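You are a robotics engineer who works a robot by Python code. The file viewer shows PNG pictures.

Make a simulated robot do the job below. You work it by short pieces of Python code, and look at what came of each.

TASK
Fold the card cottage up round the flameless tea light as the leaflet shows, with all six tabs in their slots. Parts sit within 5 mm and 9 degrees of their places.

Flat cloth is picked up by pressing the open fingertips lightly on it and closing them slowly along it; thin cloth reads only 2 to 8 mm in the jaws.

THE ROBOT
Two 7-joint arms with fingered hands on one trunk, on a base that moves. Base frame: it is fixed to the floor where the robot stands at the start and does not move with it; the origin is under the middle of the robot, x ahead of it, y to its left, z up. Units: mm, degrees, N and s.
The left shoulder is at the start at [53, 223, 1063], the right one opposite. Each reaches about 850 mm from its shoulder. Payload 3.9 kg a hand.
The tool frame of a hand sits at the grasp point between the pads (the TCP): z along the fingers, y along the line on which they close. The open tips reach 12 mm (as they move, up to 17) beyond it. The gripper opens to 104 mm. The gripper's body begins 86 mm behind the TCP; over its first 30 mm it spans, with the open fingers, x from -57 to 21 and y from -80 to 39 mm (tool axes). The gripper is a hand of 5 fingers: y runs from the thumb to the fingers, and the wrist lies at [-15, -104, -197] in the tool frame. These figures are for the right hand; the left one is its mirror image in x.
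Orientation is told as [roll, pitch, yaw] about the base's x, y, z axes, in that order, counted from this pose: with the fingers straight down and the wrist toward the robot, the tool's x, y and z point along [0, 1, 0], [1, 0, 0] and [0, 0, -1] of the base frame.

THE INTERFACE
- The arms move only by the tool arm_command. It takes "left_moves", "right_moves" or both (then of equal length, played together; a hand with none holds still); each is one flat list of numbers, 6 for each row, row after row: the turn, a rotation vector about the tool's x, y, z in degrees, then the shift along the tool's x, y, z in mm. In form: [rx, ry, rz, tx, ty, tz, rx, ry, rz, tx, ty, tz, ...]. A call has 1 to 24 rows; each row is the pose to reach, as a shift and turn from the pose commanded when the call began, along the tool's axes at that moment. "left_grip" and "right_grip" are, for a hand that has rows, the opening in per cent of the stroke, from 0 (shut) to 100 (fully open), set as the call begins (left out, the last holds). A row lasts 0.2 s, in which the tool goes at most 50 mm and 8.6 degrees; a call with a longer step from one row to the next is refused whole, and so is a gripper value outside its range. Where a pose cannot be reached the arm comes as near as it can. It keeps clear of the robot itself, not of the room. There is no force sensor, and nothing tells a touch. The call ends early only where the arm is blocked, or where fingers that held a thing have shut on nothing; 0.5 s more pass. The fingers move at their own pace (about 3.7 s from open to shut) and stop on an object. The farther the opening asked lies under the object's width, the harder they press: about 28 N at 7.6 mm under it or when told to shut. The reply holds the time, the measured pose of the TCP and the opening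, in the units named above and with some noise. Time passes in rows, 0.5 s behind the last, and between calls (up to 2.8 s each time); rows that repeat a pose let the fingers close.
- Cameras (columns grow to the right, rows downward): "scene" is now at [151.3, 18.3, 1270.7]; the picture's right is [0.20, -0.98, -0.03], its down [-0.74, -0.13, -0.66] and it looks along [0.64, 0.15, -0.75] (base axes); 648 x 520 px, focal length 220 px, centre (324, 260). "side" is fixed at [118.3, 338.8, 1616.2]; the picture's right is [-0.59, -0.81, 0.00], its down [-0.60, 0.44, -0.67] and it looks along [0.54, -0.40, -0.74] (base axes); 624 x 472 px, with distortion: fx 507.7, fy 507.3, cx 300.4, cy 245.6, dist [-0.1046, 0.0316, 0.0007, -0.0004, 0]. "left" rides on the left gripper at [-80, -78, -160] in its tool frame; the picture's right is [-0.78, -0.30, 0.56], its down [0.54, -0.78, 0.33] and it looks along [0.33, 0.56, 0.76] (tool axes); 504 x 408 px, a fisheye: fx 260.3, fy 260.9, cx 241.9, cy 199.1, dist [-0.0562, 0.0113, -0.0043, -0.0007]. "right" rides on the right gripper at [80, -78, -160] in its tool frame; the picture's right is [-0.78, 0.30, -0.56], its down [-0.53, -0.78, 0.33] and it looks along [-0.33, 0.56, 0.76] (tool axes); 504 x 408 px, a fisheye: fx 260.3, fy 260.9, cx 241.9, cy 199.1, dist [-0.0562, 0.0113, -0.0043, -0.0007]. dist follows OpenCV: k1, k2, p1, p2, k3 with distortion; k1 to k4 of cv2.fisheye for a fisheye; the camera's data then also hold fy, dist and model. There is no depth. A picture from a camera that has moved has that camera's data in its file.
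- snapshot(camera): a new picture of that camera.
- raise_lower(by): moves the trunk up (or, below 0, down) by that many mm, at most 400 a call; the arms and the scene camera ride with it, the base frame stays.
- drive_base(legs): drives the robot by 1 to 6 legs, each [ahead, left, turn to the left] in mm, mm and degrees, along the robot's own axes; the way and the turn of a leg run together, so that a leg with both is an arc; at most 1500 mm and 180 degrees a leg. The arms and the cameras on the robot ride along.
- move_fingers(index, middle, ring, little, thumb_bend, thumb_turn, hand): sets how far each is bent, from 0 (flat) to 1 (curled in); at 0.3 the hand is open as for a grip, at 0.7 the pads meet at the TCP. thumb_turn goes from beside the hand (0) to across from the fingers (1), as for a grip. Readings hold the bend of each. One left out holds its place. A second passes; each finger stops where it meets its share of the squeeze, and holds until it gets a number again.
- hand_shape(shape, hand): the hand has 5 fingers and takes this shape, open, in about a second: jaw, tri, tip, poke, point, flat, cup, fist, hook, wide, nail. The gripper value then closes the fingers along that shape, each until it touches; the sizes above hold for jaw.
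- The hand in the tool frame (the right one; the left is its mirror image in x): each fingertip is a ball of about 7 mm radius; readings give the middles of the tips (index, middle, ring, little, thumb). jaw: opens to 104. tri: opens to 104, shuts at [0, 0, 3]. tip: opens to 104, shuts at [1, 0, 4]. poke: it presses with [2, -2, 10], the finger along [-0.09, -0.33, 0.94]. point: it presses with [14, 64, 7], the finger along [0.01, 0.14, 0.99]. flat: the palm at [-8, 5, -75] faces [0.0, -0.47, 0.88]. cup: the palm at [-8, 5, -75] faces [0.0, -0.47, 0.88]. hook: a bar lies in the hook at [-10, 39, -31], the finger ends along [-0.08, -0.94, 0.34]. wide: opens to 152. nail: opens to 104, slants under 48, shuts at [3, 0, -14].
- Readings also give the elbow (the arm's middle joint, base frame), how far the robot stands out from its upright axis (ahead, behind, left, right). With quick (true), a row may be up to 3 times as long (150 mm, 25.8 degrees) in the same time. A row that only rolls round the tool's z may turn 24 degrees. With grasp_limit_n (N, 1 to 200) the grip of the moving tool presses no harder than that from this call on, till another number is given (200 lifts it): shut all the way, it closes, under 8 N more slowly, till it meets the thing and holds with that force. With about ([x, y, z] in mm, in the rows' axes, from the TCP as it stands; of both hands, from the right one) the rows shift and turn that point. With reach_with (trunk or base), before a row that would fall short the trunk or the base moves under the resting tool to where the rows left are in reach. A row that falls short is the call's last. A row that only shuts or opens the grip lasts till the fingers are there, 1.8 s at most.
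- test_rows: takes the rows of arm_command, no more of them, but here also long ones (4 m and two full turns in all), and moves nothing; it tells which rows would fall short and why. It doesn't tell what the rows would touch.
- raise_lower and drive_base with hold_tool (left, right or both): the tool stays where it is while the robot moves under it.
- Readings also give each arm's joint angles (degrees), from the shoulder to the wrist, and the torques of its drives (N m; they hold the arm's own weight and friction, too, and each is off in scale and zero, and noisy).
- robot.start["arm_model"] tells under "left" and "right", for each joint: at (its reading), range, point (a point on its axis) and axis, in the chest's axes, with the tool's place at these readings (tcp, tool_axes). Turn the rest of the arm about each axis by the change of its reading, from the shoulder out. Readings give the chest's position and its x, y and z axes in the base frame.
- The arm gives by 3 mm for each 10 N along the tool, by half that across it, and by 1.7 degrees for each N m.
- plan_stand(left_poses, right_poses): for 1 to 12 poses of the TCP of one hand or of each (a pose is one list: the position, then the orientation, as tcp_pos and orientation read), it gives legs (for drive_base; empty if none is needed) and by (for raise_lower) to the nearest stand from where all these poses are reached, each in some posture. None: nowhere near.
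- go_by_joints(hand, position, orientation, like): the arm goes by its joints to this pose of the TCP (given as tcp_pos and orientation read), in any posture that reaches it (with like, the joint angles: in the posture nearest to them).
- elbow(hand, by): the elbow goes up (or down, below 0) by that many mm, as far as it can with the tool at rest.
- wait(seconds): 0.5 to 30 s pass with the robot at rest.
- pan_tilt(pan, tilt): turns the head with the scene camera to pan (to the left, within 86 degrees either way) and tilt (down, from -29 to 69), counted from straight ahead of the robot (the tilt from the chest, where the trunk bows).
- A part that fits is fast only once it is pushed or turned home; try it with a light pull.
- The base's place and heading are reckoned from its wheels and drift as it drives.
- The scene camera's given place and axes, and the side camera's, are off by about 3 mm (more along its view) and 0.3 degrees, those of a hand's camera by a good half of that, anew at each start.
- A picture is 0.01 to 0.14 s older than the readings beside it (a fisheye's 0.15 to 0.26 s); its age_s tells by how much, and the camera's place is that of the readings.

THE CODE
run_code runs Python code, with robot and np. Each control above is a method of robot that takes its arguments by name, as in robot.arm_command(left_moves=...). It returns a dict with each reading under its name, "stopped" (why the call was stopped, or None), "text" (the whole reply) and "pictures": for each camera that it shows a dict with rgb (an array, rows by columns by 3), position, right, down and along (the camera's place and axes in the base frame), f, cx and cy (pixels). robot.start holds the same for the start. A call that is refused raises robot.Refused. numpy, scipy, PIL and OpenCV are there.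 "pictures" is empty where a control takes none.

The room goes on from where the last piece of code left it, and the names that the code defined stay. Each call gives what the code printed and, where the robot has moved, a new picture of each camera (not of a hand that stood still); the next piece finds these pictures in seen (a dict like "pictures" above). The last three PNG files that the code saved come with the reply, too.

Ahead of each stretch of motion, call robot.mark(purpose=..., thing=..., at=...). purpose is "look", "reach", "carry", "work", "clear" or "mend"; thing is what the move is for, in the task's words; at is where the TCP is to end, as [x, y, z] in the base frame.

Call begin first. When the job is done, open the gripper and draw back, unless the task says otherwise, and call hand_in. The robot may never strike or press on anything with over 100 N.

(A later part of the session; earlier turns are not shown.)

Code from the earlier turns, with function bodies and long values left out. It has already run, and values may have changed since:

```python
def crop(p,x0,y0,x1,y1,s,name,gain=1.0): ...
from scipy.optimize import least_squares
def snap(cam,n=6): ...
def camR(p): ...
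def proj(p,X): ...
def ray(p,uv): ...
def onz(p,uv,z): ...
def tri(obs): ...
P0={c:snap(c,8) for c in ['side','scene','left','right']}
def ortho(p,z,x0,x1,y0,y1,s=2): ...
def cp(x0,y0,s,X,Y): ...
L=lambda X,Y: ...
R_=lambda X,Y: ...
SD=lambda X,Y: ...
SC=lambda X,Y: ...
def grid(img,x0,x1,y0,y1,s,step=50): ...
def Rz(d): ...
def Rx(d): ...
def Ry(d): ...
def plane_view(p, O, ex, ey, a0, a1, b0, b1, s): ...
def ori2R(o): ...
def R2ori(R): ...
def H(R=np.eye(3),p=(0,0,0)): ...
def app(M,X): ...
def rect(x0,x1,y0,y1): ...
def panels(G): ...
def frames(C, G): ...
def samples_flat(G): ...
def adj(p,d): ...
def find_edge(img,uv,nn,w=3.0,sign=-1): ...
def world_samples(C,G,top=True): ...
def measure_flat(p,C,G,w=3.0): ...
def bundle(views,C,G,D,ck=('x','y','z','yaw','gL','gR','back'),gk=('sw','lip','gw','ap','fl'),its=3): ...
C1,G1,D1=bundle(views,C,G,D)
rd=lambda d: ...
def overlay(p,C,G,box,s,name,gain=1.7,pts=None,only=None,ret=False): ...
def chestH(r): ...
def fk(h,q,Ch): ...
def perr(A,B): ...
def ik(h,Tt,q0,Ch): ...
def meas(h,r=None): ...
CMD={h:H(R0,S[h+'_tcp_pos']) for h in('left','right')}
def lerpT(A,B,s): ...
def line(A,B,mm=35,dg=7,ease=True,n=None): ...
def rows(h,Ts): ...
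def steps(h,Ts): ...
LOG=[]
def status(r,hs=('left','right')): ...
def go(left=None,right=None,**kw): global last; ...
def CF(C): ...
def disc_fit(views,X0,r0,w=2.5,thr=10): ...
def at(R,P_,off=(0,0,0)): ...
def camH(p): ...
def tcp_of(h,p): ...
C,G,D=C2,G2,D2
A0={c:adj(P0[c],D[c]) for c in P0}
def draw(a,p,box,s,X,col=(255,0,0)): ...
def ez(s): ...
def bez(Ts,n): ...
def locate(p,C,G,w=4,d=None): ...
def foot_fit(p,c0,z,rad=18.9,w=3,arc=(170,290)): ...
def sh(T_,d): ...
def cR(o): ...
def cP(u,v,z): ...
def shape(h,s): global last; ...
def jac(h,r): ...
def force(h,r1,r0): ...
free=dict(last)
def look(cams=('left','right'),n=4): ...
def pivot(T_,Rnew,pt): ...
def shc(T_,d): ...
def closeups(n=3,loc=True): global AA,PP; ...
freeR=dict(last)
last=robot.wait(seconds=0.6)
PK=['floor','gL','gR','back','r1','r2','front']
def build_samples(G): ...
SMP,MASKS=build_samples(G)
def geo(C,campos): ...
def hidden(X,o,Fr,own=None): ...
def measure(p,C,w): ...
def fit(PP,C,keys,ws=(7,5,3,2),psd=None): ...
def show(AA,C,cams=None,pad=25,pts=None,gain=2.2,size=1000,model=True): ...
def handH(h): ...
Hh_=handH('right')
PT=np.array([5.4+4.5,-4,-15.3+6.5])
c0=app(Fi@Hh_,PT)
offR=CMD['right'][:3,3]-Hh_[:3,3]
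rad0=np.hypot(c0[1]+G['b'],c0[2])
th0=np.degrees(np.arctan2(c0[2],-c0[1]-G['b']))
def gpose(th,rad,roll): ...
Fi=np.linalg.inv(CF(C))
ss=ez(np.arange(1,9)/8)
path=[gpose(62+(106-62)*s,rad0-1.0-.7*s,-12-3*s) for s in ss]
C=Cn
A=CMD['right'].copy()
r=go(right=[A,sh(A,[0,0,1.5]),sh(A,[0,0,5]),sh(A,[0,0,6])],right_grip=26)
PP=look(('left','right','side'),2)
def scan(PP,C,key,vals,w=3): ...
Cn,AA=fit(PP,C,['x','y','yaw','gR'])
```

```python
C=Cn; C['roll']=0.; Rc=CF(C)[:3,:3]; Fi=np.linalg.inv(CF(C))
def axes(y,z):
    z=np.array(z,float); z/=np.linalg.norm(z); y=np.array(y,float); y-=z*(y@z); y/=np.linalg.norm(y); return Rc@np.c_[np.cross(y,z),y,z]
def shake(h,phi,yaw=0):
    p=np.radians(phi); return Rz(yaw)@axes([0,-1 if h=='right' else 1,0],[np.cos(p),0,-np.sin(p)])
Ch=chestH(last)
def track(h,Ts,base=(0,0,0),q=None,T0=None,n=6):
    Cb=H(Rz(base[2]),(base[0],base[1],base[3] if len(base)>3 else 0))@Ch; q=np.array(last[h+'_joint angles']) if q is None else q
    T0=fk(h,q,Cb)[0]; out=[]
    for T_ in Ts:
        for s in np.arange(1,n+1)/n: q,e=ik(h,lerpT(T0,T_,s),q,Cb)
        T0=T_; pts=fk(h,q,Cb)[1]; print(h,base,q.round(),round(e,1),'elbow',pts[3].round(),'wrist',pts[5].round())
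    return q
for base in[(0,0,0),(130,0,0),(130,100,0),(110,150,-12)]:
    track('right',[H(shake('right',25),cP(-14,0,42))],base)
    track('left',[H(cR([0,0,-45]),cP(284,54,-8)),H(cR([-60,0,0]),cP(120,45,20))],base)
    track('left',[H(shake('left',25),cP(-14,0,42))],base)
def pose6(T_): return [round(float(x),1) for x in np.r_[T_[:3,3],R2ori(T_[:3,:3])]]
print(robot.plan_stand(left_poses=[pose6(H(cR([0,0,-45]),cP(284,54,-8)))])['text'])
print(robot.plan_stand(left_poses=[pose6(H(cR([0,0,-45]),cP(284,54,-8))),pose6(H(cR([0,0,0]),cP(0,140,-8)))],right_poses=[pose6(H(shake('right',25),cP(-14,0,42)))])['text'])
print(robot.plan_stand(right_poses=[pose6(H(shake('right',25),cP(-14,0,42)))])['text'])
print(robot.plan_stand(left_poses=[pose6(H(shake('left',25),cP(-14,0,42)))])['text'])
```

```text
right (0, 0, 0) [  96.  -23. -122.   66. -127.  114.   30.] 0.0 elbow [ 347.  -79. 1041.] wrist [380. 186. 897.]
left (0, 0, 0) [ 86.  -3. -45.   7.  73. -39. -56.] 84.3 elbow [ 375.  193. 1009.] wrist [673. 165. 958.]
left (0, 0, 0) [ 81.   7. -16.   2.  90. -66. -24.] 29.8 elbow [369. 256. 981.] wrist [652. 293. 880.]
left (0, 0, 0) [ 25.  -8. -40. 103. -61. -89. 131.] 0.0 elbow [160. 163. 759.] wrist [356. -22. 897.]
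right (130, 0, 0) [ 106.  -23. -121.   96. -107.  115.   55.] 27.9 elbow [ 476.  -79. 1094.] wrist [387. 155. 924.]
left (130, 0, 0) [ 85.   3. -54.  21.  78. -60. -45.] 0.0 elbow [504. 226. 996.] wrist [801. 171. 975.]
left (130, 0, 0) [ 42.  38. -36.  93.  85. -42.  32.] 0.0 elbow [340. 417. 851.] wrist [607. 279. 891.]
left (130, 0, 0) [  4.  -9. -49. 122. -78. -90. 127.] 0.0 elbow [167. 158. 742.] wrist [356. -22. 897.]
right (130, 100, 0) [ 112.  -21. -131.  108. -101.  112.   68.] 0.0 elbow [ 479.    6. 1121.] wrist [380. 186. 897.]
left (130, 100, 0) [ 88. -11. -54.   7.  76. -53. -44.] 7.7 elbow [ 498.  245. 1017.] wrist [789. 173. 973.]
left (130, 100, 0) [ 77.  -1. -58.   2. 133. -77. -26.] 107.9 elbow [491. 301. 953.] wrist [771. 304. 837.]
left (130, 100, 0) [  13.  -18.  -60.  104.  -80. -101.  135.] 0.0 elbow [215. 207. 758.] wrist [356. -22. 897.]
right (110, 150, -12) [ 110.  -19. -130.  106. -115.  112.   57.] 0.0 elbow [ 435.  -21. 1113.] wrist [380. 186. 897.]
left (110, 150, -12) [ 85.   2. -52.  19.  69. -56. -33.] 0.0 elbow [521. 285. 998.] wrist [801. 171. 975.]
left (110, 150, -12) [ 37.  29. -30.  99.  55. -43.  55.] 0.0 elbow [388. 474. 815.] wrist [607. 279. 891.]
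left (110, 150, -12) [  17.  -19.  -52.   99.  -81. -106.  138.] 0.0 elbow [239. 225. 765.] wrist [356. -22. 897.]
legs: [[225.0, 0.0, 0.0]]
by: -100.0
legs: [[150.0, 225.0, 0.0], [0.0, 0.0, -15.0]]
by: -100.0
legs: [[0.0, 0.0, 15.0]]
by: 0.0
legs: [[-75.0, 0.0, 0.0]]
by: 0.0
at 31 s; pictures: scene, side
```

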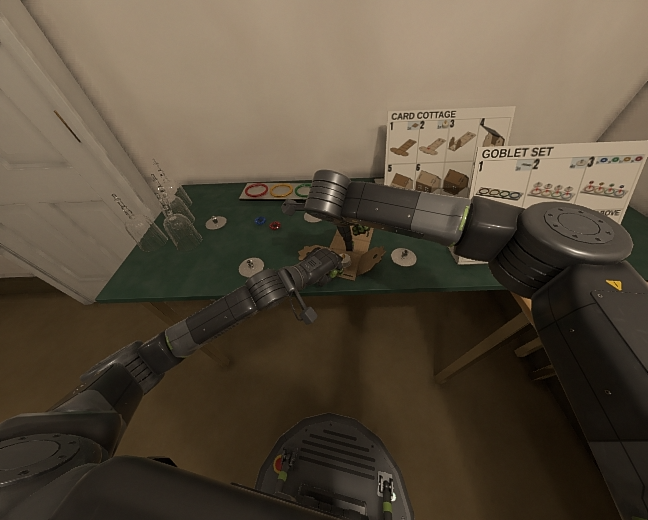

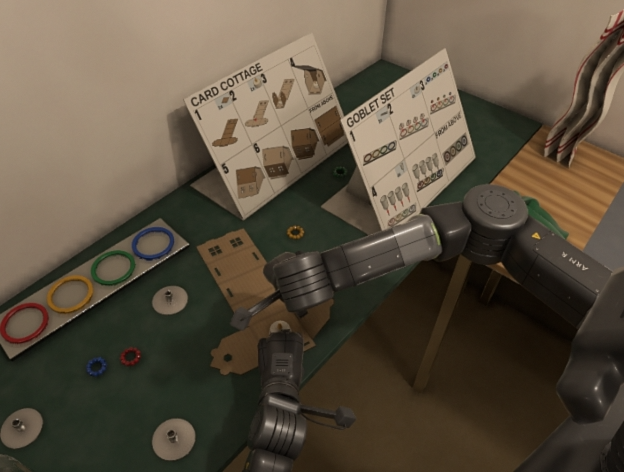

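```python
def updown(phi,yaw=0):
    p=np.radians(phi); return Rz(yaw)@axes([0,1,0],[np.cos(p),0,-np.sin(p)])
ROD=np.array([-10,105,-19.])
Lposes=[H(cR([0,0,0]),cP(0,140,-8)),H(cR([5,0,0]),cP(0,22,85)),H(cR([0,0,-45]),cP(284,54,-8)),at(cR([0,0,-60]),cP(266,45,10),ROD),at(cR([0,-15,-75]),cP(150,25,50),ROD),at(cR([0,-15,-90]),cP(60,10,60),ROD),at(cR([0,-10,-90]),cP(25,0,92),ROD)]
Rposes=[H(cR([0,-10,55]),cP(125,-15,10)),H(updown(15),cP(-25,0,42)),H(updown(15),cP(-75,0,42)),H(cR([0,-20,30]),cP(-30,0,150)),H(cR([0,-35,30]),cP(-30,0,85)),H(cR([0,-40,30]),cP(-55,0,20))]
for base in[(140,0,0),(120,0,-10),(130,20,-12)]:
    track('left',Lposes,base,n=3); track('right',Rposes,base,n=3)
print(robot.plan_stand(left_poses=[pose6(x) for x in Lposes],right_poses=[pose6(x) for x in Rposes])['text'])
print(force('right',LOG[-2][0],LOG[-1][0]))
```

```text
left (140, 0, 0) [ 41.  51. -42. 131.  34. -85.  50.] 0.0 elbow [322. 468. 887.] wrist [480. 225. 975.]
left (140, 0, 0) [ 98.  35. -88. 130.  53. -94.  85.] 0.0 elbow [ 473.  394. 1061.] wrist [ 465.   91. 1068.]
left (140, 0, 0) [ 85.   9. -69.  32.  89. -57. -38.] 0.0 elbow [512. 258. 993.] wrist [801. 171. 975.]
left (140, 0, 0) [ 80.  26. -64.  48.  95. -68. -54.] 0.0 elbow [482. 351. 975.] wrist [775. 275. 974.]
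left (140, 0, 0) [ 66.  39. -53.  72. 107. -70. -65.] 0.0 elbow [422. 418. 932.] wrist [706. 316. 954.]
left (140, 0, 0) [ 64.  43. -52.  81. 112. -78. -70.] 0.0 elbow [407. 433. 930.] wrist [680. 306. 964.]
left (140, 0, 0) [ 68.  48. -54.  94. 111. -77. -59.] 0.0 elbow [398. 456. 956.] wrist [ 643.  289. 1017.]
right (140, 0, 0) [ 100.   26. -108.   97. -123.   32. -136.] 0.0 elbow [ 496. -349. 1063.] wrist [609. -83. 972.]
right (140, 0, 0) [ 123.  -23. -139.  129. -164.   95. -106.] 15.8 elbow [ 470.  -83. 1171.] wrist [341.  -2. 908.]
right (140, 0, 0) [ 116.  -23. -134.  133. -164.  105. -112.] 14.4 elbow [ 480.  -82. 1137.] wrist [295.  -2. 911.]
right (140, 0, 0) [ 124.   14. -105.  134. -136.   78.  -70.] 0.0 elbow [ 487. -281. 1198.] wrist [ 390.  -17. 1085.]
right (140, 0, 0) [ 125.   -4. -130.  137. -163.   91.  -39.] 0.0 elbow [ 490. -186. 1197.] wrist [360. -30. 972.]
right (140, 0, 0) [ 118.  -23. -144.  132. -164.  104.  -21.] 1.9 elbow [ 478.  -84. 1148.] wrist [327. -28. 891.]
left (120, 0, -10) [ 28.  63. -30. 134.  36. -80.  56.] 0.0 elbow [329. 482. 922.] wrist [480. 225. 975.]
left (120, 0, -10) [ 94.  47. -84. 135.  52. -98.  85.] 0.0 elbow [ 483.  393. 1046.] wrist [ 465.   91. 1068.]
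left (120, 0, -10) [ 82.  26. -69.  44.  88. -56. -32.] 0.0 elbow [521. 285. 986.] wrist [801. 171. 975.]
left (120, 0, -10) [ 77.  41. -62.  56.  97. -66. -51.] 0.0 elbow [486. 366. 975.] wrist [775. 275. 974.]
left (120, 0, -10) [ 60.  52. -48.  77. 112. -67. -65.] 0.0 elbow [425. 428. 942.] wrist [706. 316. 954.]
left (120, 0, -10) [ 55.  55. -43.  86. 114. -76. -70.] 0.0 elbow [409. 439. 937.] wrist [680. 306. 964.]
left (120, 0, -10) [ 58.  60. -43.  99. 112. -76. -59.] 0.0 elbow [399. 459. 960.] wrist [ 643.  289. 1017.]
right (120, 0, -10) [ 100.   10. -109.   81. -105.   26. -154.] 0.0 elbow [ 448. -321. 1067.] wrist [609. -83. 972.]
right (120, 0, -10) [ 123.  -23. -132.  121. -164.   81. -116.] 29.2 elbow [ 428. -137. 1175.] wrist [342.  11. 924.]
right (120, 0, -10) [ 119.  -23. -128.  127. -164.   90. -120.] 27.6 elbow [ 435. -137. 1154.] wrist [297.   9. 928.]
right (120, 0, -10) [ 119.    7. -102.  124. -137.   71.  -80.] 0.0 elbow [ 433. -303. 1177.] wrist [ 390.  -17. 1085.]
right (120, 0, -10) [ 135.  -16. -133.  128. -164.   76.  -30.] 0.0 elbow [ 408. -173. 1235.] wrist [360. -30. 972.]
right (120, 0, -10) [ 121.  -23. -136.  125. -164.   91.  -31.] 16.7 elbow [ 433. -139. 1162.] wrist [326. -13. 907.]
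left (130, 20, -12) [ 27.  63. -30. 137.  33. -84.  60.] 0.0 elbow [352. 494. 918.] wrist [480. 225. 975.]
left (130, 20, -12) [ 99.  45. -90. 136.  54. -98.  92.] 0.0 elbow [ 513.  390. 1067.] wrist [ 465.   91. 1068.]
left (130, 20, -12) [ 83.  31. -74.  52.  89. -54. -24.] 0.0 elbow [536. 316. 990.] wrist [801. 171. 975.]
left (130, 20, -12) [ 77.  45. -66.  64.  99. -62. -46.] 0.0 elbow [497. 396. 980.] wrist [775. 275. 974.]
left (130, 20, -12) [ 59.  57. -51.  83. 113. -62. -62.] 0.0 elbow [437. 454. 951.] wrist [706. 316. 954.]
left (130, 20, -12) [ 53.  58. -44.  91. 115. -72. -67.] 0.0 elbow [422. 463. 941.] wrist [680. 306. 964.]
left (130, 20, -12) [ 55.  62. -42. 103. 111. -73. -55.] 0.0 elbow [413. 478. 961.] wrist [ 643.  289. 1017.]
right (130, 20, -12) [ 101.   11. -110.   83. -104.   25. -156.] 0.0 elbow [ 445. -318. 1070.] wrist [609. -83. 972.]
right (130, 20, -12) [ 124.  -23. -132.  124. -164.   82. -116.] 33.2 elbow [ 431. -127. 1180.] wrist [342.  16. 928.]
right (130, 20, -12) [ 120.  -23. -128.  130. -164.   91. -119.] 31.2 elbow [ 439. -128. 1159.] wrist [297.  13. 931.]
right (130, 20, -12) [ 121.    9. -102.  127. -138.   70.  -79.] 0.0 elbow [ 427. -302. 1182.] wrist [ 390.  -17. 1085.]
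right (130, 20, -12) [ 143.  -23. -137.  130. -164.   73.  -18.] 2.3 elbow [ 380. -117. 1262.] wrist [359. -27. 973.]
right (130, 20, -12) [ 122.  -23. -136.  127. -164.   91.  -30.] 21.0 elbow [ 437. -129. 1166.] wrist [326.  -8. 911.]
legs: [[150.0, 75.0, 0.0], [0.0, 0.0, -15.0]]
by: 0.0
[1.51 0.02 2.1 ]
at 31 s; pictures: scene, side
```

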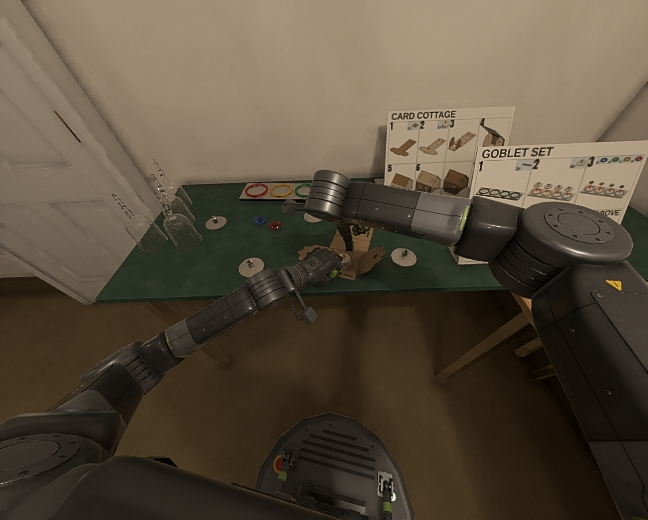

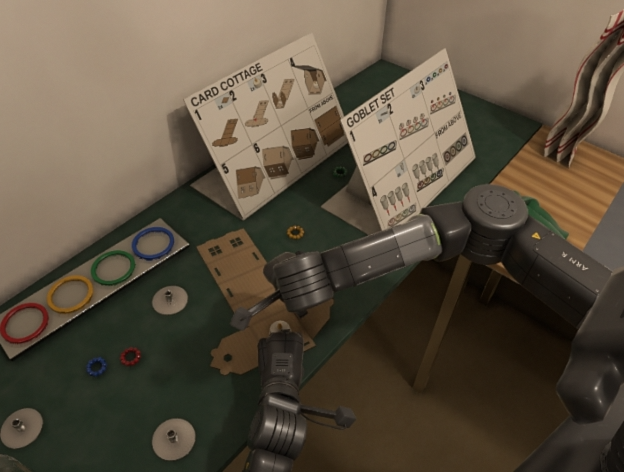

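```python
def ik_el(h,Tt,q0,Cb,ez_):
    def f(q):
        M,p=fk(h,q,Cb); e=perr(M,Tt); return np.r_[e[:3],e[3:]*3,(p[3,2]-ez_)*.05]
    s=least_squares(f,q0,max_nfev=60); q=(s.x+180)%360-180; return q,np.linalg.norm(s.fun[:6])
def flip(q): q=q.copy(); q[4]+=180; q[5]*=-1; q[6]+=180; return (q+180)%360-180
for base in[(135,0,-5),(140,60,-10)]:
    Cb=H(Rz(base[2]),(base[0],base[1],0))@Ch; print(base)
    for nm,T_ in[('hold',Rposes[0]),('updown',Rposes[1]),('shake20',H(shake('right',25,20),cP(-14,0,42))),('roof2',Rposes[4]),('front',Rposes[5])]:
        q=np.array([90,30,-80,110,-130,60,-100.])
        for e_ in(1060,960,870,800):
            q,e=ik_el('right',T_,q,Cb,e_); print('  ',nm,q.round(),flip(q)[4:].round(),round(e,1),fk('right',q,Cb)[1][3].round())
```

```text
(135, 0, -5)
   hold [  99.   19. -107.   90. -117.   30. -144.] [ 63. -30.  36.] 0.0 [ 476. -340. 1060.]
   hold [  79.   20.  -80.   90. -123.   48. -160.] [ 57. -48.  20.] 0.0 [ 457. -344.  960.]
   hold [  60.   12.  -53.   90. -135.   65. -176.] [ 45. -65.   4.] 0.0 [ 423. -299.  870.]
   hold [  42.  -13.  -19.   90. -158.   84.  156.] [ 22. -84. -24.] 0.0 [ 365. -162.  810.]
   updown [ 100.   -3. -129.  126.  170.   92. -138.] [-10. -92.  42.] 0.0 [ 496. -222. 1060.]
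   updown [  82.    9. -115.  126.  161.   86. -161.] [-19. -86.  19.] 0.0 [ 474. -286.  960.]
   updown [ 62.  15. -99. 126. 155.  78. 179.] [-25. -78.  -1.] 0.0 [ 419. -313.  870.]
   updown [ 43.  15. -83. 126. 152.  69. 161.] [-28. -69. -19.] 0.0 [ 345. -309.  800.]
   shake20 [ 100.  -24. -122.  103. -130.  121.   45.] [  50. -121. -135.] 0.0 [ 473. -104. 1060.]
   shake20 [  80.  -15. -110.  103. -160.  134.   22.] [  20. -134. -158.] 0.0 [ 470. -151.  960.]
   shake20 [ 62. -10. -98. 103. 165. 134.  -6.] [ -15. -134.  174.] 0.0 [ 427. -172.  870.]
   shake20 [ 43. -10. -85. 103. 135. 124. -29.] [ -45. -124.  151.] 0.0 [ 354. -168.  800.]
   roof2 [  99.    9. -111.  133. -175.   92.  -73.] [  5. -92. 107.] 0.0 [ 490. -289. 1060.]
   roof2 [ 80.  14. -97. 133. 177.  92. -93.] [ -3. -92.  87.] 0.0 [ 467. -313.  960.]
   roof2 [  61.   14.  -83.  133.  170.   90. -113.] [-10. -90.  67.] 0.0 [ 420. -309.  870.]
   roof2 [  43.   10.  -69.  133.  164.   85. -132.] [-16. -85.  48.] 0.0 [ 356. -279.  800.]
   front [ 100.   -4. -132.  129.  175.  101.  -52.] [  -5. -101.  128.] 0.0 [ 496. -216. 1060.]
   front [  82.    9. -118.  129.  162.   97.  -77.] [-18. -97. 103.] 0.0 [ 474. -287.  960.]
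   front [  62.   16. -102.  129.  152.   88.  -97.] [-28. -88.  83.] 0.0 [ 416. -320.  870.]
   front [  43.   17.  -86.  129.  147.   78. -114.] [-33. -78.  66.] 0.0 [ 340. -320.  800.]
(140, 60, -10)
   hold [  99.   21. -107.   90. -107.   28. -157.] [ 73. -28.  23.] 0.0 [ 444. -321. 1060.]
   hold [  78.   22.  -79.   90. -116.   47. -170.] [ 64. -47.  10.] 0.0 [ 424. -323.  960.]
   hold [  59.   13.  -51.   90. -129.   65.  176.] [ 51. -65.  -4.] 0.0 [ 397. -273.  870.]
   hold [  43.  -12.  -17.   90. -153.   86.  150.] [ 27. -86. -30.] 0.0 [ 357. -130.  810.]
   updown [ 100.    5. -133.  132.  162.   87. -139.] [-18. -87.  41.] 0.0 [ 474. -237. 1060.]
   updown [  81.   18. -116.  132.  156.   78. -162.] [-24. -78.  18.] 0.0 [ 435. -302.  960.]
   updown [ 60.  24. -97. 132. 154.  69. 177.] [-26. -69.  -3.] 0.0 [ 370. -321.  870.]
   updown [ 39.  23. -78. 132. 156.  60. 156.] [-24. -60. -24.] 0.0 [ 294. -304.  800.]
   shake20 [ 100.  -19. -123.  112. -136.  121.   45.] [  44. -121. -135.] 0.0 [ 475. -103. 1060.]
   shake20 [  81.   -9. -112.  112. -164.  133.   21.] [  16. -133. -159.] 0.0 [ 464. -153.  960.]
   shake20 [  63.   -4. -100.  112.  164.  133.   -7.] [ -16. -133.  173.] 0.0 [ 418. -174.  870.]
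   shake20 [ 45.  -3. -87. 112. 139. 123. -29.] [ -41. -123.  151.] 0.0 [ 349. -168.  800.]
   roof2 [  99.   18. -113.  138. -180.   84.  -75.] [  0. -84. 105.] 0.0 [ 452. -305. 1060.]
   roof2 [ 79.  23. -97. 138. 176.  83. -96.] [ -4. -83.  84.] 0.0 [ 422. -327.  960.]
   roof2 [  59.   22.  -80.  138.  173.   82. -116.] [ -7. -82.  64.] 0.0 [ 374. -315.  870.]
   roof2 [  41.   17.  -65.  138.  171.   79. -135.] [ -9. -79.  45.] 0.0 [ 317. -276.  800.]
   front [ 100.    4. -136.  134.  166.   96.  -55.] [-14. -96. 125.] 0.0 [ 475. -233. 1060.]
   front [  81.   18. -119.  134.  156.   88.  -79.] [-24. -88. 101.] 0.0 [ 433. -306.  960.]
   front [  60.   26. -100.  134.  151.   78.  -99.] [-29. -78.  81.] 0.0 [ 363. -331.  870.]
   front [  38.   25.  -80.  134.  150.   67. -119.] [-30. -67.  61.] 0.0 [ 281. -316.  800.]
at 31 s; pictures: none, as the robot has not moved
```

```python
Lpre=at(cR([0,0,0]),cP(0,140.5,32),(-2,0,0))
A=CMD['left'].copy()
path=bez([A,sh(A,[0,0,45]),sh(Lpre,[0,0,15]),Lpre],10); print(steps('left',path))
robot.mark(purpose='reach',thing='card cottage: left gable',at=[float(x) for x in cP(0,140,-10)])
r=go(left=path)
shape('left','nail'); shape('right','poke')
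before=dict(last)
last=robot.drive_base(legs=[[135,25,-7]],hold_tool='left'); status(last); print(last['robot x, y, heading'],last['chest position'])
```

```text
(10, np.float64(30.8), np.float64(9.5))
Traceback (most recent call last):
  File "code41", line 6, in <module>
    r=go(left=path)
  File "code6", line 61, in go
    r=robot.arm_command(**a,**kw); last=r
Refused: row 5 steps farther than a row can; nothing moved
at 31 s; pictures: scene, side
```

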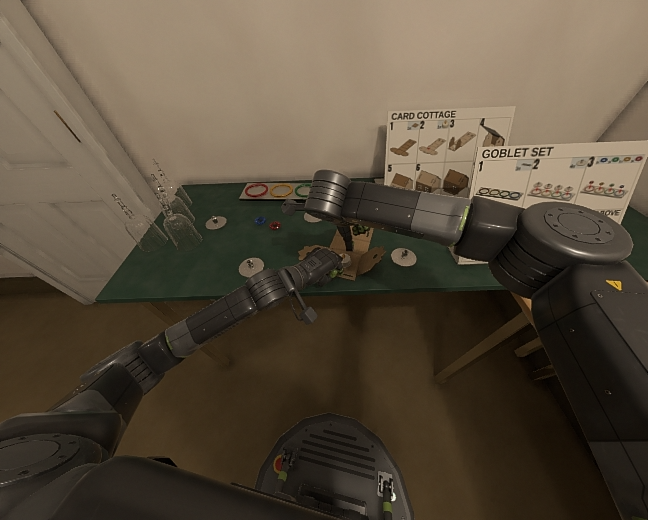

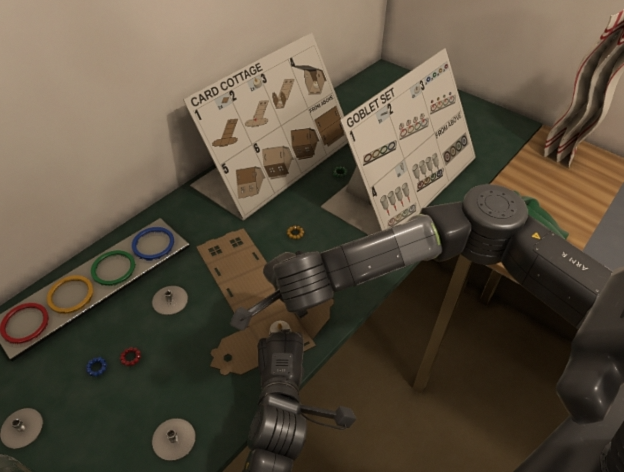

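```python
SPH=np.array([[85,-88,-173,28],[55,-85,-172,12],[30,-82,-172,12],[-15,-104,-197,66],[-15,-70,-155,45],[-15,-45,-120,38],[0,-10,-90,25],[-35,-10,-90,25],[5,20,-65,20],[-18,20,-65,20],[-40,15,-65,19],[0,-42,-70,20],[0,-35,-35,14],[-12,20,-28,16],[-28,20,-33,16],[-43,18,-42,14],[4,20,-30,14],[2,0,0,9]],float)
def sph(h,T_):
    s=SPH.copy(); s[:,0]*=1 if h=='right' else -1; return app(T_,s[:,:3]),s[:,3]
def gap(TL_,TR_):
    a,ra=sph('left',TL_); b,rb=sph('right',TR_); d=np.linalg.norm(a[:,None]-b[None],axis=2)-ra[:,None]-rb[None]; i=np.unravel_index(d.argmin(),d.shape); return int(d.min()),int(i[0]),int(i[1])
print([gap(T_,CMD['right']) for T_ in path])
Bm=H(Rz(-7),(135,17,0))
Rend=H(cR([0,-10,55]),cP(120,-20,135)); Rnow=np.linalg.inv(Bm)@Rend; print(app(Fi,Rnow[:3,3]),pose6(Rnow))
q0=np.array(last['right_joint angles']); q1,e=ik('right',Rnow,np.array([90,15,-80,90,60,-55,40.]),Ch); print(q1,e)
for s in np.linspace(0,1,9):
    M,p=fk('right',q0+(q1-q0)*s,Ch); print(app(Fi,M[:3,3]).round(),app(Fi,sph('right',M)[0][0]).round(),gap(CMD['left'],M))
print([gap(T_,Rnow) for T_ in path])
```

```text
[(27, 8, 12), (20, 8, 12), (22, 8, 12), (19, 3, 0), (-5, 3, 0), (-23, 3, 0), (-31, 3, 0), (-33, 3, 0), (-33, 3, 0), (-33, 3, 0)]
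[-24.9   13.35 135.  ] [543.1, 75.3, 920.6, 0.0, -10.0, 55.4]
[ 93.37  20.92 -77.19  93.5   71.47 -56.14  19.23] 0.0004566955185532648
[  1. -28.  87.] [-87. 100. 232.] (34, 8, 12)
[-79.  55.  70.] [-83.  98. 278.] (-28, 7, 17)
[-145.  127.  128.] [-49.  73. 308.] (-17, 4, 14)
[-154.  169.  226.] [-10.  32. 299.] (18, 3, 15)
[-99. 173. 308.] [  0.  -7. 257.] (96, 3, 9)
[-16. 146. 328.] [-32. -33. 215.] (111, 8, 0)
[ 44. 103. 282.] [-89. -44. 207.] (105, 6, 0)
[ 42.  58. 201.] [-138.  -47.  239.] (129, 9, 12)
[-25.  13. 135.] [-155.  -50.  290.] (47, 9, 17)
[(38, 9, 17), (29, 9, 17), (18, 8, 17), (22, 8, 17), (44, 8, 17), (54, 0, 6), (36, 0, 8), (26, 0, 8), (23, 0, 8), (23, 0, 8)]
at 31 s; pictures: none, as the robot has not moved
```

```python
Ps={'side':adj(P0['side'],D['side']),'right':adj(P0['right'],D1['right'])}
LF={}
for nm,a,b in[('c_tl',(183.5,98),(303.5,7.5)),('c_bl',(243,220),(235.5,98.5)),('c_tr',(312,32),(397,100)),('g_tl',(340,119),(376,118)),('g_tr',(445,48),(439,199))]:
    X,e=tri([(Ps['side'],a),(Ps['right'],b)]); LF[nm]=X; print(nm,X.round(),e)
LF['g_bl']=onz(A0['scene'],(457.5,264),784.4); LF['g_br']=onz(A0['scene'],(607,258),784.4); print(LF['g_bl'],LF['g_br'])
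def rectpts(bl,tl,tr): return np.array([bl+(tl-bl)*a+(tr-tl)*b for a in np.linspace(0,1,30) for b in np.linspace(0,1,35)])
OBS=np.vstack([rectpts(LF['c_bl'],LF['c_tl'],LF['c_tr']),rectpts(LF['g_bl'],LF['g_tl'],LF['g_tr']),[[616,-112,810],[761,195,810],[500,317,810]]])
def room(h,T_,elbow=None):
    a,ra=sph(h,T_)
    if elbow is not None: a=np.vstack([a,np.linspace(a[3],elbow,6)[1:]]); ra=np.r_[ra,50,50,52,58,70]
    d=np.linalg.norm(a[:,None]-OBS[None],axis=2)-ra[:,None]; i=np.unravel_index(d.argmin(),d.shape); return int(d.min()),int(i[0])
def track(h,Ts,base=(0,0,0),q=None,n=3):
    Cb=H(Rz(base[2]),(base[0],base[1],0))@chestH(last); q=np.array(last[h+'_joint angles']) if q is None else q
    T0=fk(h,q,Cb)[0]
    for T_ in Ts:
        for s in np.arange(1,n+1)/n: q,e=ik(h,lerpT(T0,T_,s),q,Cb)
        T0=T_; pts=fk(h,q,Cb)[1]; print(h,q.round(),round(e,1),'elbow',pts[3].round(),'wrist',pts[5].round(),'room',room(h,T_,pts[3]))
    return q
RODR=ROD*[-1,1,1]
Lposes=[H(cR([0,0,0]),cP(0,140,-8)),H(cR([5,0,0]),cP(0,22,85)),H(cR([0,0,-45]),cP(284,54,-8)),H(cR([0,0,-60]),cP(0,100,140)),H(axes([0,-1,0],[.966,0,-.259]),cP(-75,0,42)),H(axes([0,-1,0],[.966,0,-.259]),cP(-25,0,42))]
Rposes=[H(cR([0,-10,50]),cP(135,-20,10)),at(cR([0,0,45]),cP(266,-45,10),RODR),at(cR([0,-15,60]),cP(150,-25,50),RODR),at(cR([0,-15,85]),cP(60,-10,60),RODR),at(cR([0,-10,88]),cP(25,0,92),RODR)]
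for base in[(135,0,-7),(135,-40,-5),(150,-40,0)]:
    print(base); track('left',Lposes,base); track('right',Rposes,base)
print(gap(Lposes[1],Rposes[0]),gap(Lposes[2],Rposes[0]),[gap(Lposes[5],x) for x in Rposes])
print(robot.plan_stand(left_poses=[pose6(x) for x in Lposes],right_poses=[pose6(x) for x in Rposes])['text'])
```

```text
c_tl [1017.  -14. 1044.] [array([-0.3,  0.5]), array([0.5, 0.1])]
c_bl [863. -43. 790.] [array([ 0., -0.]), array([-0.,  0.])]
c_tr [1102. -417. 1046.] [array([-0.,  0.]), array([0., 0.])]
g_tl [ 760. -228. 1046.] [array([ 0.5, -0.2]), array([-0.4, -0.3])]
g_tr [ 848. -628. 1047.] [array([0.1, 0. ]), array([-0. , -0.1])]
[ 615.78 -260.4   784.4 ] [ 712.39 -672.68  784.4 ]
(135, 0, -7)
left [ 32.  60. -34. 135.  34. -83.  55.] 0.0 elbow [331. 481. 910.] wrist [480. 225. 975.] room (99, 5)
left [ 97.  43. -87. 135.  53. -97.  87.] 0.0 elbow [ 491.  393. 1058.] wrist [ 465.   91. 1068.] room (188, 22)
left [ 83.  24. -71.  46.  89. -56. -30.] 0.0 elbow [524. 293. 987.] wrist [801. 171. 975.] room (83, 8)
left [ 87.  70. -64. 121. 100. -68.  -9.] 0.0 elbow [ 379.  498. 1045.] wrist [ 550.  260. 1123.] room (192, 12)
left [  79.   57. -137.  144.  -64.  -65.   30.] 23.5 elbow [421. 458. 986.] wrist [326. 200. 858.] room (134, 20)
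left [  78.   61. -120.  144.  -44.  -54.   22.] 2.2 elbow [408. 471. 992.] wrist [369. 188. 890.] room (119, 19)
right [ 100.   15. -108.   88. -120.   31. -137.] 0.0 elbow [ 470. -335. 1063.] wrist [609. -81. 972.] room (94, 5)
right [  98.   20. -107.   74.  -93.   37. -168.] 0.0 elbow [ 460. -361. 1057.] wrist [ 677. -166.  974.] room (16, 3)
right [ 109.   29. -125.   99. -113.    8. -149.] 0.0 elbow [ 431. -409. 1107.] wrist [ 584. -197.  954.] room (10, 12)
right [ 122.   19. -144.   96. -147.  -23. -118.] 0.0 elbow [ 441. -358. 1172.] wrist [ 599. -206.  964.] room (9, 12)
right [ 132.   15. -147.  103. -150.  -23. -110.] 0.0 elbow [ 424. -334. 1228.] wrist [ 580. -182. 1017.] room (60, 12)
(135, -40, -5)
left [ 29.  65. -30. 133.  39. -76.  51.] 0.0 elbow [299. 464. 932.] wrist [480. 225. 975.] room (99, 5)
left [ 89.  49. -78. 136.  51. -97.  78.] 0.0 elbow [ 454.  391. 1027.] wrist [ 465.   91. 1068.] room (164, 22)
left [ 82.  23. -65.  43.  87. -59. -36.] 0.0 elbow [513. 264. 981.] wrist [801. 171. 975.] room (83, 8)
left [ 81.  72. -58. 118. 103. -70. -16.] 0.0 elbow [ 350.  472. 1038.] wrist [ 550.  260. 1123.] room (192, 12)
left [  84.   69. -139.  144.  -71.  -52.   37.] 20.3 elbow [ 356.  466. 1015.] wrist [327. 205. 865.] room (163, 19)
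left [  73.   70. -113.  144.  -47.  -42.   23.] 0.0 elbow [ 344.  469. 1001.] wrist [368. 187. 893.] room (137, 3)
right [  98.   12. -106.   86. -123.   34. -133.] 0.0 elbow [ 487. -345. 1057.] wrist [609. -81. 972.] room (94, 5)
right [  99.   18. -108.   74.  -96.   37. -161.] 0.0 elbow [ 477. -377. 1061.] wrist [ 677. -166.  974.] room (16, 3)
right [ 103.   30. -116.  100. -122.   17. -143.] 0.0 elbow [ 448. -438. 1077.] wrist [ 584. -197.  954.] room (10, 12)
right [ 122.   17. -143.   97. -142.  -19. -120.] 0.0 elbow [ 459. -374. 1173.] wrist [ 599. -206.  964.] room (9, 12)
right [ 132.   12. -145.  103. -145.  -20. -110.] 0.0 elbow [ 440. -347. 1229.] wrist [ 580. -182. 1017.] room (60, 12)
(150, -40, 0)
left [ 35.  59. -36. 132.  38. -79.  48.] 0.0 elbow [297. 458. 910.] wrist [480. 225. 975.] room (99, 5)
left [ 92.  43. -82. 135.  52. -96.  80.] 0.0 elbow [ 455.  392. 1038.] wrist [ 465.   91. 1068.] room (173, 22)
left [ 83.  17. -67.  40.  88. -59. -37.] 0.0 elbow [512. 260. 984.] wrist [801. 171. 975.] room (83, 8)
left [ 84.  65. -61. 118. 102. -71. -16.] 0.0 elbow [ 353.  473. 1034.] wrist [ 550.  260. 1123.] room (192, 12)
left [  83.   64. -137.  144.  -68.  -51.   34.] 19.2 elbow [ 350.  471. 1007.] wrist [327. 204. 867.] room (162, 19)
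left [  72.   65. -111.  143.  -44.  -41.   20.] 0.0 elbow [337. 473. 989.] wrist [368. 187. 893.] room (136, 18)
right [  97.   20. -105.   95. -131.   39. -126.] 0.0 elbow [ 516. -359. 1050.] wrist [609. -81. 972.] room (94, 5)
right [ 101.   27. -110.   85. -105.   37. -150.] 0.0 elbow [ 503. -395. 1069.] wrist [ 677. -166.  974.] room (16, 3)
right [  98.   40. -109.  108. -130.   24. -139.] 0.0 elbow [ 466. -458. 1053.] wrist [ 584. -197.  954.] room (10, 12)
right [ 123.   26. -143.  106. -140.  -13. -125.] 0.0 elbow [ 484. -393. 1172.] wrist [ 599. -206.  964.] room (9, 12)
right [ 134.   19. -147.  111. -142.  -14. -114.] 0.0 elbow [ 466. -361. 1233.] wrist [ 580. -182. 1017.] room (60, 12)
(16, 6, 0) (64, 0, 8) [(51, 15, 0), (142, 15, 0), (134, 15, 0), (99, 14, 8), (72, 14, 16)]
legs: [[225.0, 0.0, 0.0]]
by: 100.0
at 31 s; pictures: scene, side
```

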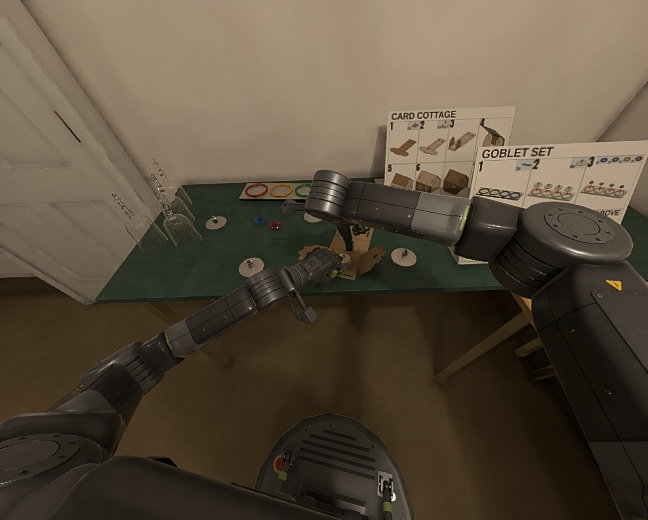

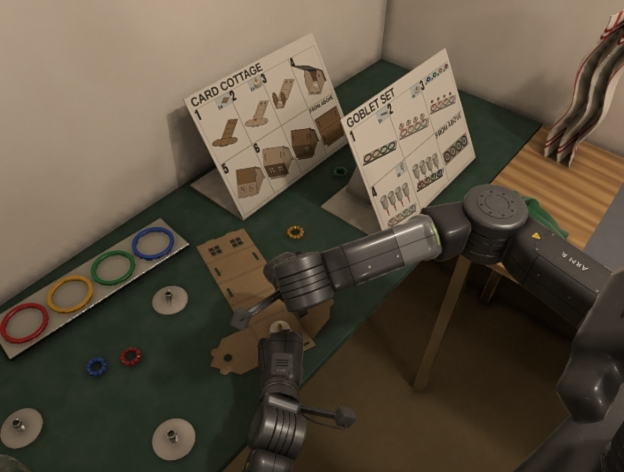

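```python
def auto(Ts,mm=42,dg=8.0,nmin=3):
    for n in range(nmin,40):
        p=bez(Ts,n); e=np.array([perr(b,a) for a,b in zip([Ts[0]]+p[:-1],p)])
        if np.linalg.norm(e[:,:3],axis=1).max()<=mm and np.linalg.norm(e[:,3:],axis=1).max()<=dg: return p
TIP={'left':np.array([-2,.5,3.]),'right':np.array([2,.5,3.])}
Rhold=at(cR([0,-12,52]),cP(146,-22,783.7-C['z']),TIP['right'])
A=CMD['left'].copy(); B=CMD['right'].copy()
def mix(Ta,Tb,sp,sr,dz=0): return H(lerpT(Ta,Tb,sr)[:3,:3],lerpT(Ta,Tb,sp)[:3,3]+[0,0,dz])
pr=bez([B,mix(B,Rhold,.6,.5,55),sh(Rhold,[0,0,45]),Rhold],11)
pl_=bez([A,sh(A,[0,0,40]),mix(A,Lpre,.9,.4,15),Lpre],12)
print(steps('left',pl_),steps('right',pr),[gap(a,b) for a,b in zip(pl_,pr+pr[-1:])])
t_=robot.test_rows(left_moves=rows('left',pl_),right_moves=rows('right',pr+pr[-1:]))['text']; print(t_)
assert min(gap(a,b)[0] for a,b in zip(pl_,pr+pr[-1:]))>18 and 'every row' in t_
robot.mark(purpose='reach',thing='card cottage: left gable, and the strip to hold it',at=[float(x) for x in cP(0,140,-15)])
shape('right','poke'); freeR=dict(last)
r=go(left=pl_,right=pr)
shape('left','nail')
PP=look(('left','right','side'),2)
Cn,AA=fit(PP,C,['x','y','yaw','gR']); show(AA,Cn,['left','right'])
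for h in CMD: print(h,perr(handH(h),CMD[h]))
```

```text
(12, np.float64(24.5), np.float64(6.8)) (11, np.float64(24.2), np.float64(9.2)) [(39, 8, 12), (51, 8, 12), (69, 8, 11), (85, 6, 0), (87, 8, 0), (102, 8, 0), (123, 8, 0), (136, 0, 0), (130, 0, 0), (120, 0, 0), (112, 0, 0), (108, 0, 0)]
right hand would fall short: row 8, 9, 10, 11, 12 (row 8: joint 7 at its end (1 is at the shoulder); short by 12.0 mm and 3.0 degrees; another posture of the arm reaches the last pose; with reach_with the robot looks for a place from which the rows are in reach)
left fingertips at the last pose, as now bent (base frame): [[581.0, 198.0, 816.0], [577.0, 208.0, 866.0], [576.0, 226.0, 874.0], [576.0, 238.0, 880.0], [577.0, 194.0, 860.0]]
right fingertips at the last pose, as now bent (base frame): [[718.0, 31.0, 806.0], [703.0, 1.0, 833.0], [712.0, -13.0, 841.0], [718.0, -23.0, 846.0], [689.0, 2.0, 798.0]]
Traceback (most recent call last):
  File "code44", line 14, in <module>
    assert min(gap(a,b)[0] for a,b in zip(pl_,pr+pr[-1:]))>18 and 'every row' in t_
           ^^^^^^^^^^^^^^^^^^^^^^^^^^^^^^^^^^^^^^^^^^^^^^^^^^^^^^^^^^^^^^^^^^^^^^^^
AssertionError
at 31 s; pictures: scene, side
```

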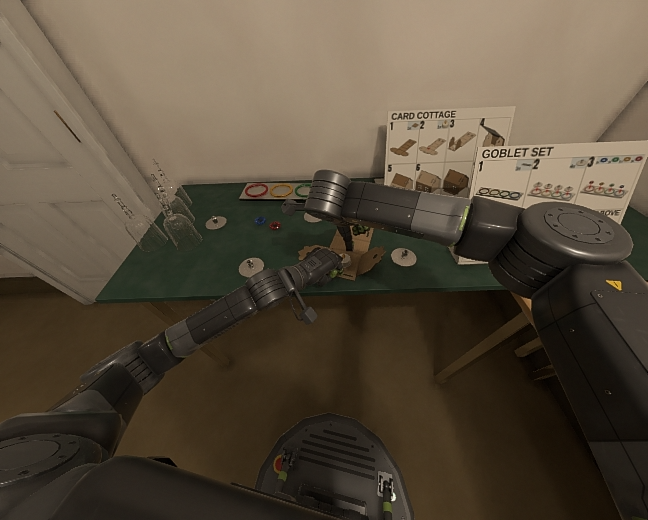

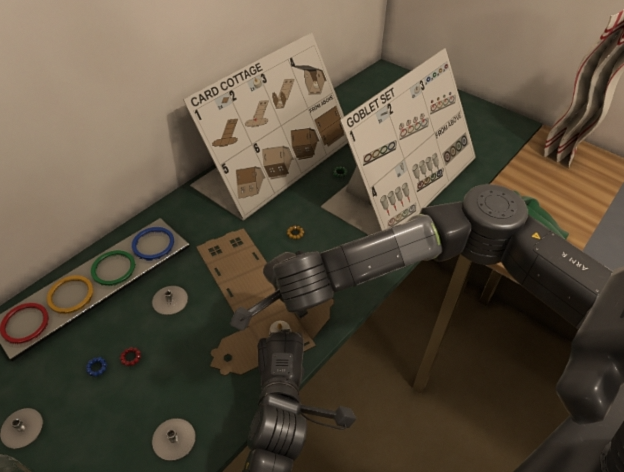

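```python
Ltop=H(cR([8,0,0]),cP(0,23,84))
for o,u_ in[([0,-20,40],140),([12,-15,45],140),([15,-20,55],140),([10,-25,50],140),([0,-25,35],140)]:
    Rh_=at(cR(o),cP(u_,-24,783.7-C['z']),TIP['right'])
    pr=bez([B,mix(B,Rh_,.6,.4,55),sh(Rh_,[0,0,45]),Rh_],12)
    t_=robot.test_rows(right_moves=rows('right',pr))['text'].split('\n')[0]
    print(o,steps('right',pr),gap(Ltop,Rh_),t_[:110]); track('right',[Rh_])
```

```text
[0, -20, 40] (12, np.float64(21.2), np.float64(7.3)) (22, 6, 0) every row is in reach
right [  94.   16. -108.   65. -129.   20. -129.] 0.0 elbow [ 372. -292. 1034.] wrist [573. -87. 936.] room (65, 4)
[12, -15, 45] (12, np.float64(21.3), np.float64(8.5)) (48, 6, 0) right hand would fall short: row 9, 10, 11, 12 (row 9: joint 7 at its end (1 is at the shoulder); short by 11.
right [  89.   16.  -96.   58.  -90.   24. -172.] 16.2 elbow [ 369. -294. 1009.] wrist [ 599. -109.  943.] room (64, 4)
[15, -20, 55] (12, np.float64(21.4), np.float64(10.3)) (87, 8, 0) right hand would fall short: row 7, 8, 9, 10, 11, 12 (row 7: joint 7 at its end (1 is at the shoulder); short 
right [  90.   19. -101.   63.  -90.   15. -172.] 45.6 elbow [ 365. -310. 1014.] wrist [ 583. -117.  930.] room (39, 3)
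[10, -25, 50] (12, np.float64(21.3), np.float64(9.6)) (77, 8, 0) right hand would fall short: row 8, 9, 10, 11, 12 (row 8: joint 7 at its end (1 is at the shoulder); short by 
right [ 101.   10. -134.   53. -140.  -18.  -98.] 0.0 elbow [ 378. -267. 1064.] wrist [ 609. -140.  915.] room (41, 4)
[0, -25, 35] (12, np.float64(21.1), np.float64(7.1)) (19, 11, 0) every row is in reach
right [  86.   18.  -96.   70. -152.   28. -117.] 0.0 elbow [ 362. -306.  992.] wrist [553. -81. 921.] room (59, 4)
at 31 s; pictures: scene, side
```

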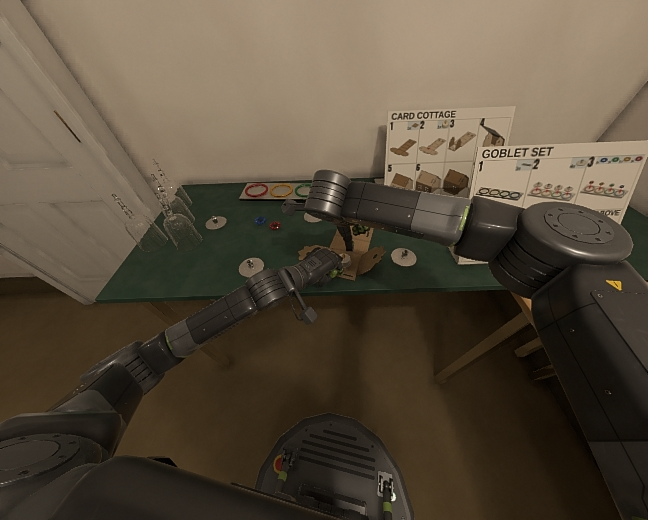

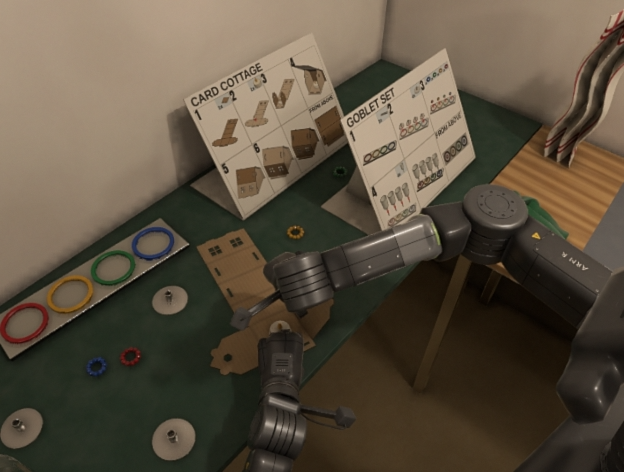

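```python
for o in([0,-17,43],[0,-20,40]):
    Rhold=at(cR(o),cP(142,-27,783.7-C['z']),TIP['right'])
    pr=bez([B,mix(B,Rhold,.6,.4,55),sh(Rhold,[0,0,45]),Rhold],12)
    t_=robot.test_rows(left_moves=rows('left',pl_),right_moves=rows('right',pr))['text']
    if 'every row' in t_: break
print(o,steps('right',pr),gap(Ltop,Rhold),[gap(a,b)[0] for a,b in zip(pl_,pr)])
assert min(gap(a,b)[0] for a,b in zip(pl_,pr))>18 and 'every row' in t_
robot.mark(purpose='reach',thing='card cottage: left gable, and the strip to hold it',at=[float(x) for x in cP(0,140,-15)])
shape('right','poke')
r=go(left=pl_,right=pr)
shape('left','nail')
PP=look(('left','right','side'),2)
Cn,AA=fit(PP,C,['x','y','yaw','gR']); show(AA,Cn,['left','right'])
for h in CMD: print(h,perr(handH(h),CMD[h]))
```

```text
[0, -17, 43] (12, np.float64(21.5), np.float64(7.5)) (23, 6, 0) [37, 46, 61, 75, 75, 85, 106, 110, 107, 103, 98, 96]
t 32.4 stopped None
right tcp [565.3, 33.4, 869.6] [-15.1, -0.2, -7.1] err [-3.39  0.99 -0.17 -0.12 -0.19 -0.12] open 0.0
   q [100.2, 1.3, -91.5, 79.3, -127.1, 97.9, -102.4] tau [14.69, -0.64, 5.41, -0.27, -0.84, 0.34, 0.07]
   bend [0.68, 0.9, 0.92, 0.92, 1.0, 0.95] tips [[1.9, 4.6, 4.1], [-9.1, -3.9, -42.0], [-25.4, -7.3, -49.8], [-38.8, -9.0, -55.7], [10.3, -0.9, -37.7]]
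t 35.4 stopped None
left tcp [579.8, 200.8, 818.8] [0.2, -0.1, -6.3] err [-2.8   0.1   1.23  0.19 -0.12  0.28] open 0.0
   q [59.7, 39.0, -43.9, 102.8, 40.4, -83.1, 36.4] tau [16.3, 3.53, 5.66, 3.34, -0.44, 0.65, -0.09]
   bend [0.71, 0.93, 0.95, 0.96, 1.0, 1.0] tips [[-2.9, -2.0, 2.3], [8.5, -4.1, -47.2], [25.0, -7.2, -55.6], [37.2, -8.8, -61.0], [-5.7, -3.6, -40.9]]
right tcp [702.4, 14.2, 792.3] [0.3, -17.5, 36.5] err [-1.93  0.57  5.88  0.53 -0.23  0.17] open 0.0
   q [86.3, 17.1, -89.3, 64.1, -117.7, 29.5, -157.3] tau [12.95, -1.58, 3.58, 0.53, -0.21, 0.15, 0.01]
   bend [0.71, 0.93, 0.95, 0.96, 1.0, 1.0] tips [[2.5, 1.3, 3.1], [-8.4, -4.0, -46.7], [-24.9, -6.8, -55.0], [-36.8, -8.7, -62.4], [6.3, -3.7, -40.7]]
t 36.3 stopped None
left tcp [580.0, 200.8, 818.7] [0.2, -0.2, -6.4] err [-2.6   0.1   1.13  0.18 -0.22  0.18] open 95.3
   q [59.7, 39.0, -43.9, 102.8, 40.4, -83.0, 36.4] tau [16.37, 4.1, 5.79, 3.73, -0.4, 0.55, -0.02]
   bend [0.33, 0.93, 0.95, 0.96, 0.33, 0.97] tips [[-0.6, 53.7, 4.6], [8.5, -4.1, -47.2], [25.0, -7.2, -55.6], [37.2, -7.9, -61.6], [0.2, -57.0, 2.5]]
{'x': (565.7, 0.2), 'y': (59.7, 0.2), 'yaw': (-6.8, 0.1), 'gR': (51.2, 0.2)} {'left': 243, 'right': 151, 'side': 226} rms 0.17
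left [-1.32  2.72  2.48 -0.06 -0.17  0.07]
right [-2.82  1.06  9.88  0.14 -0.08  0.15]
at 39 s; pictures: scene, right, left, side, a.png, b.png
```

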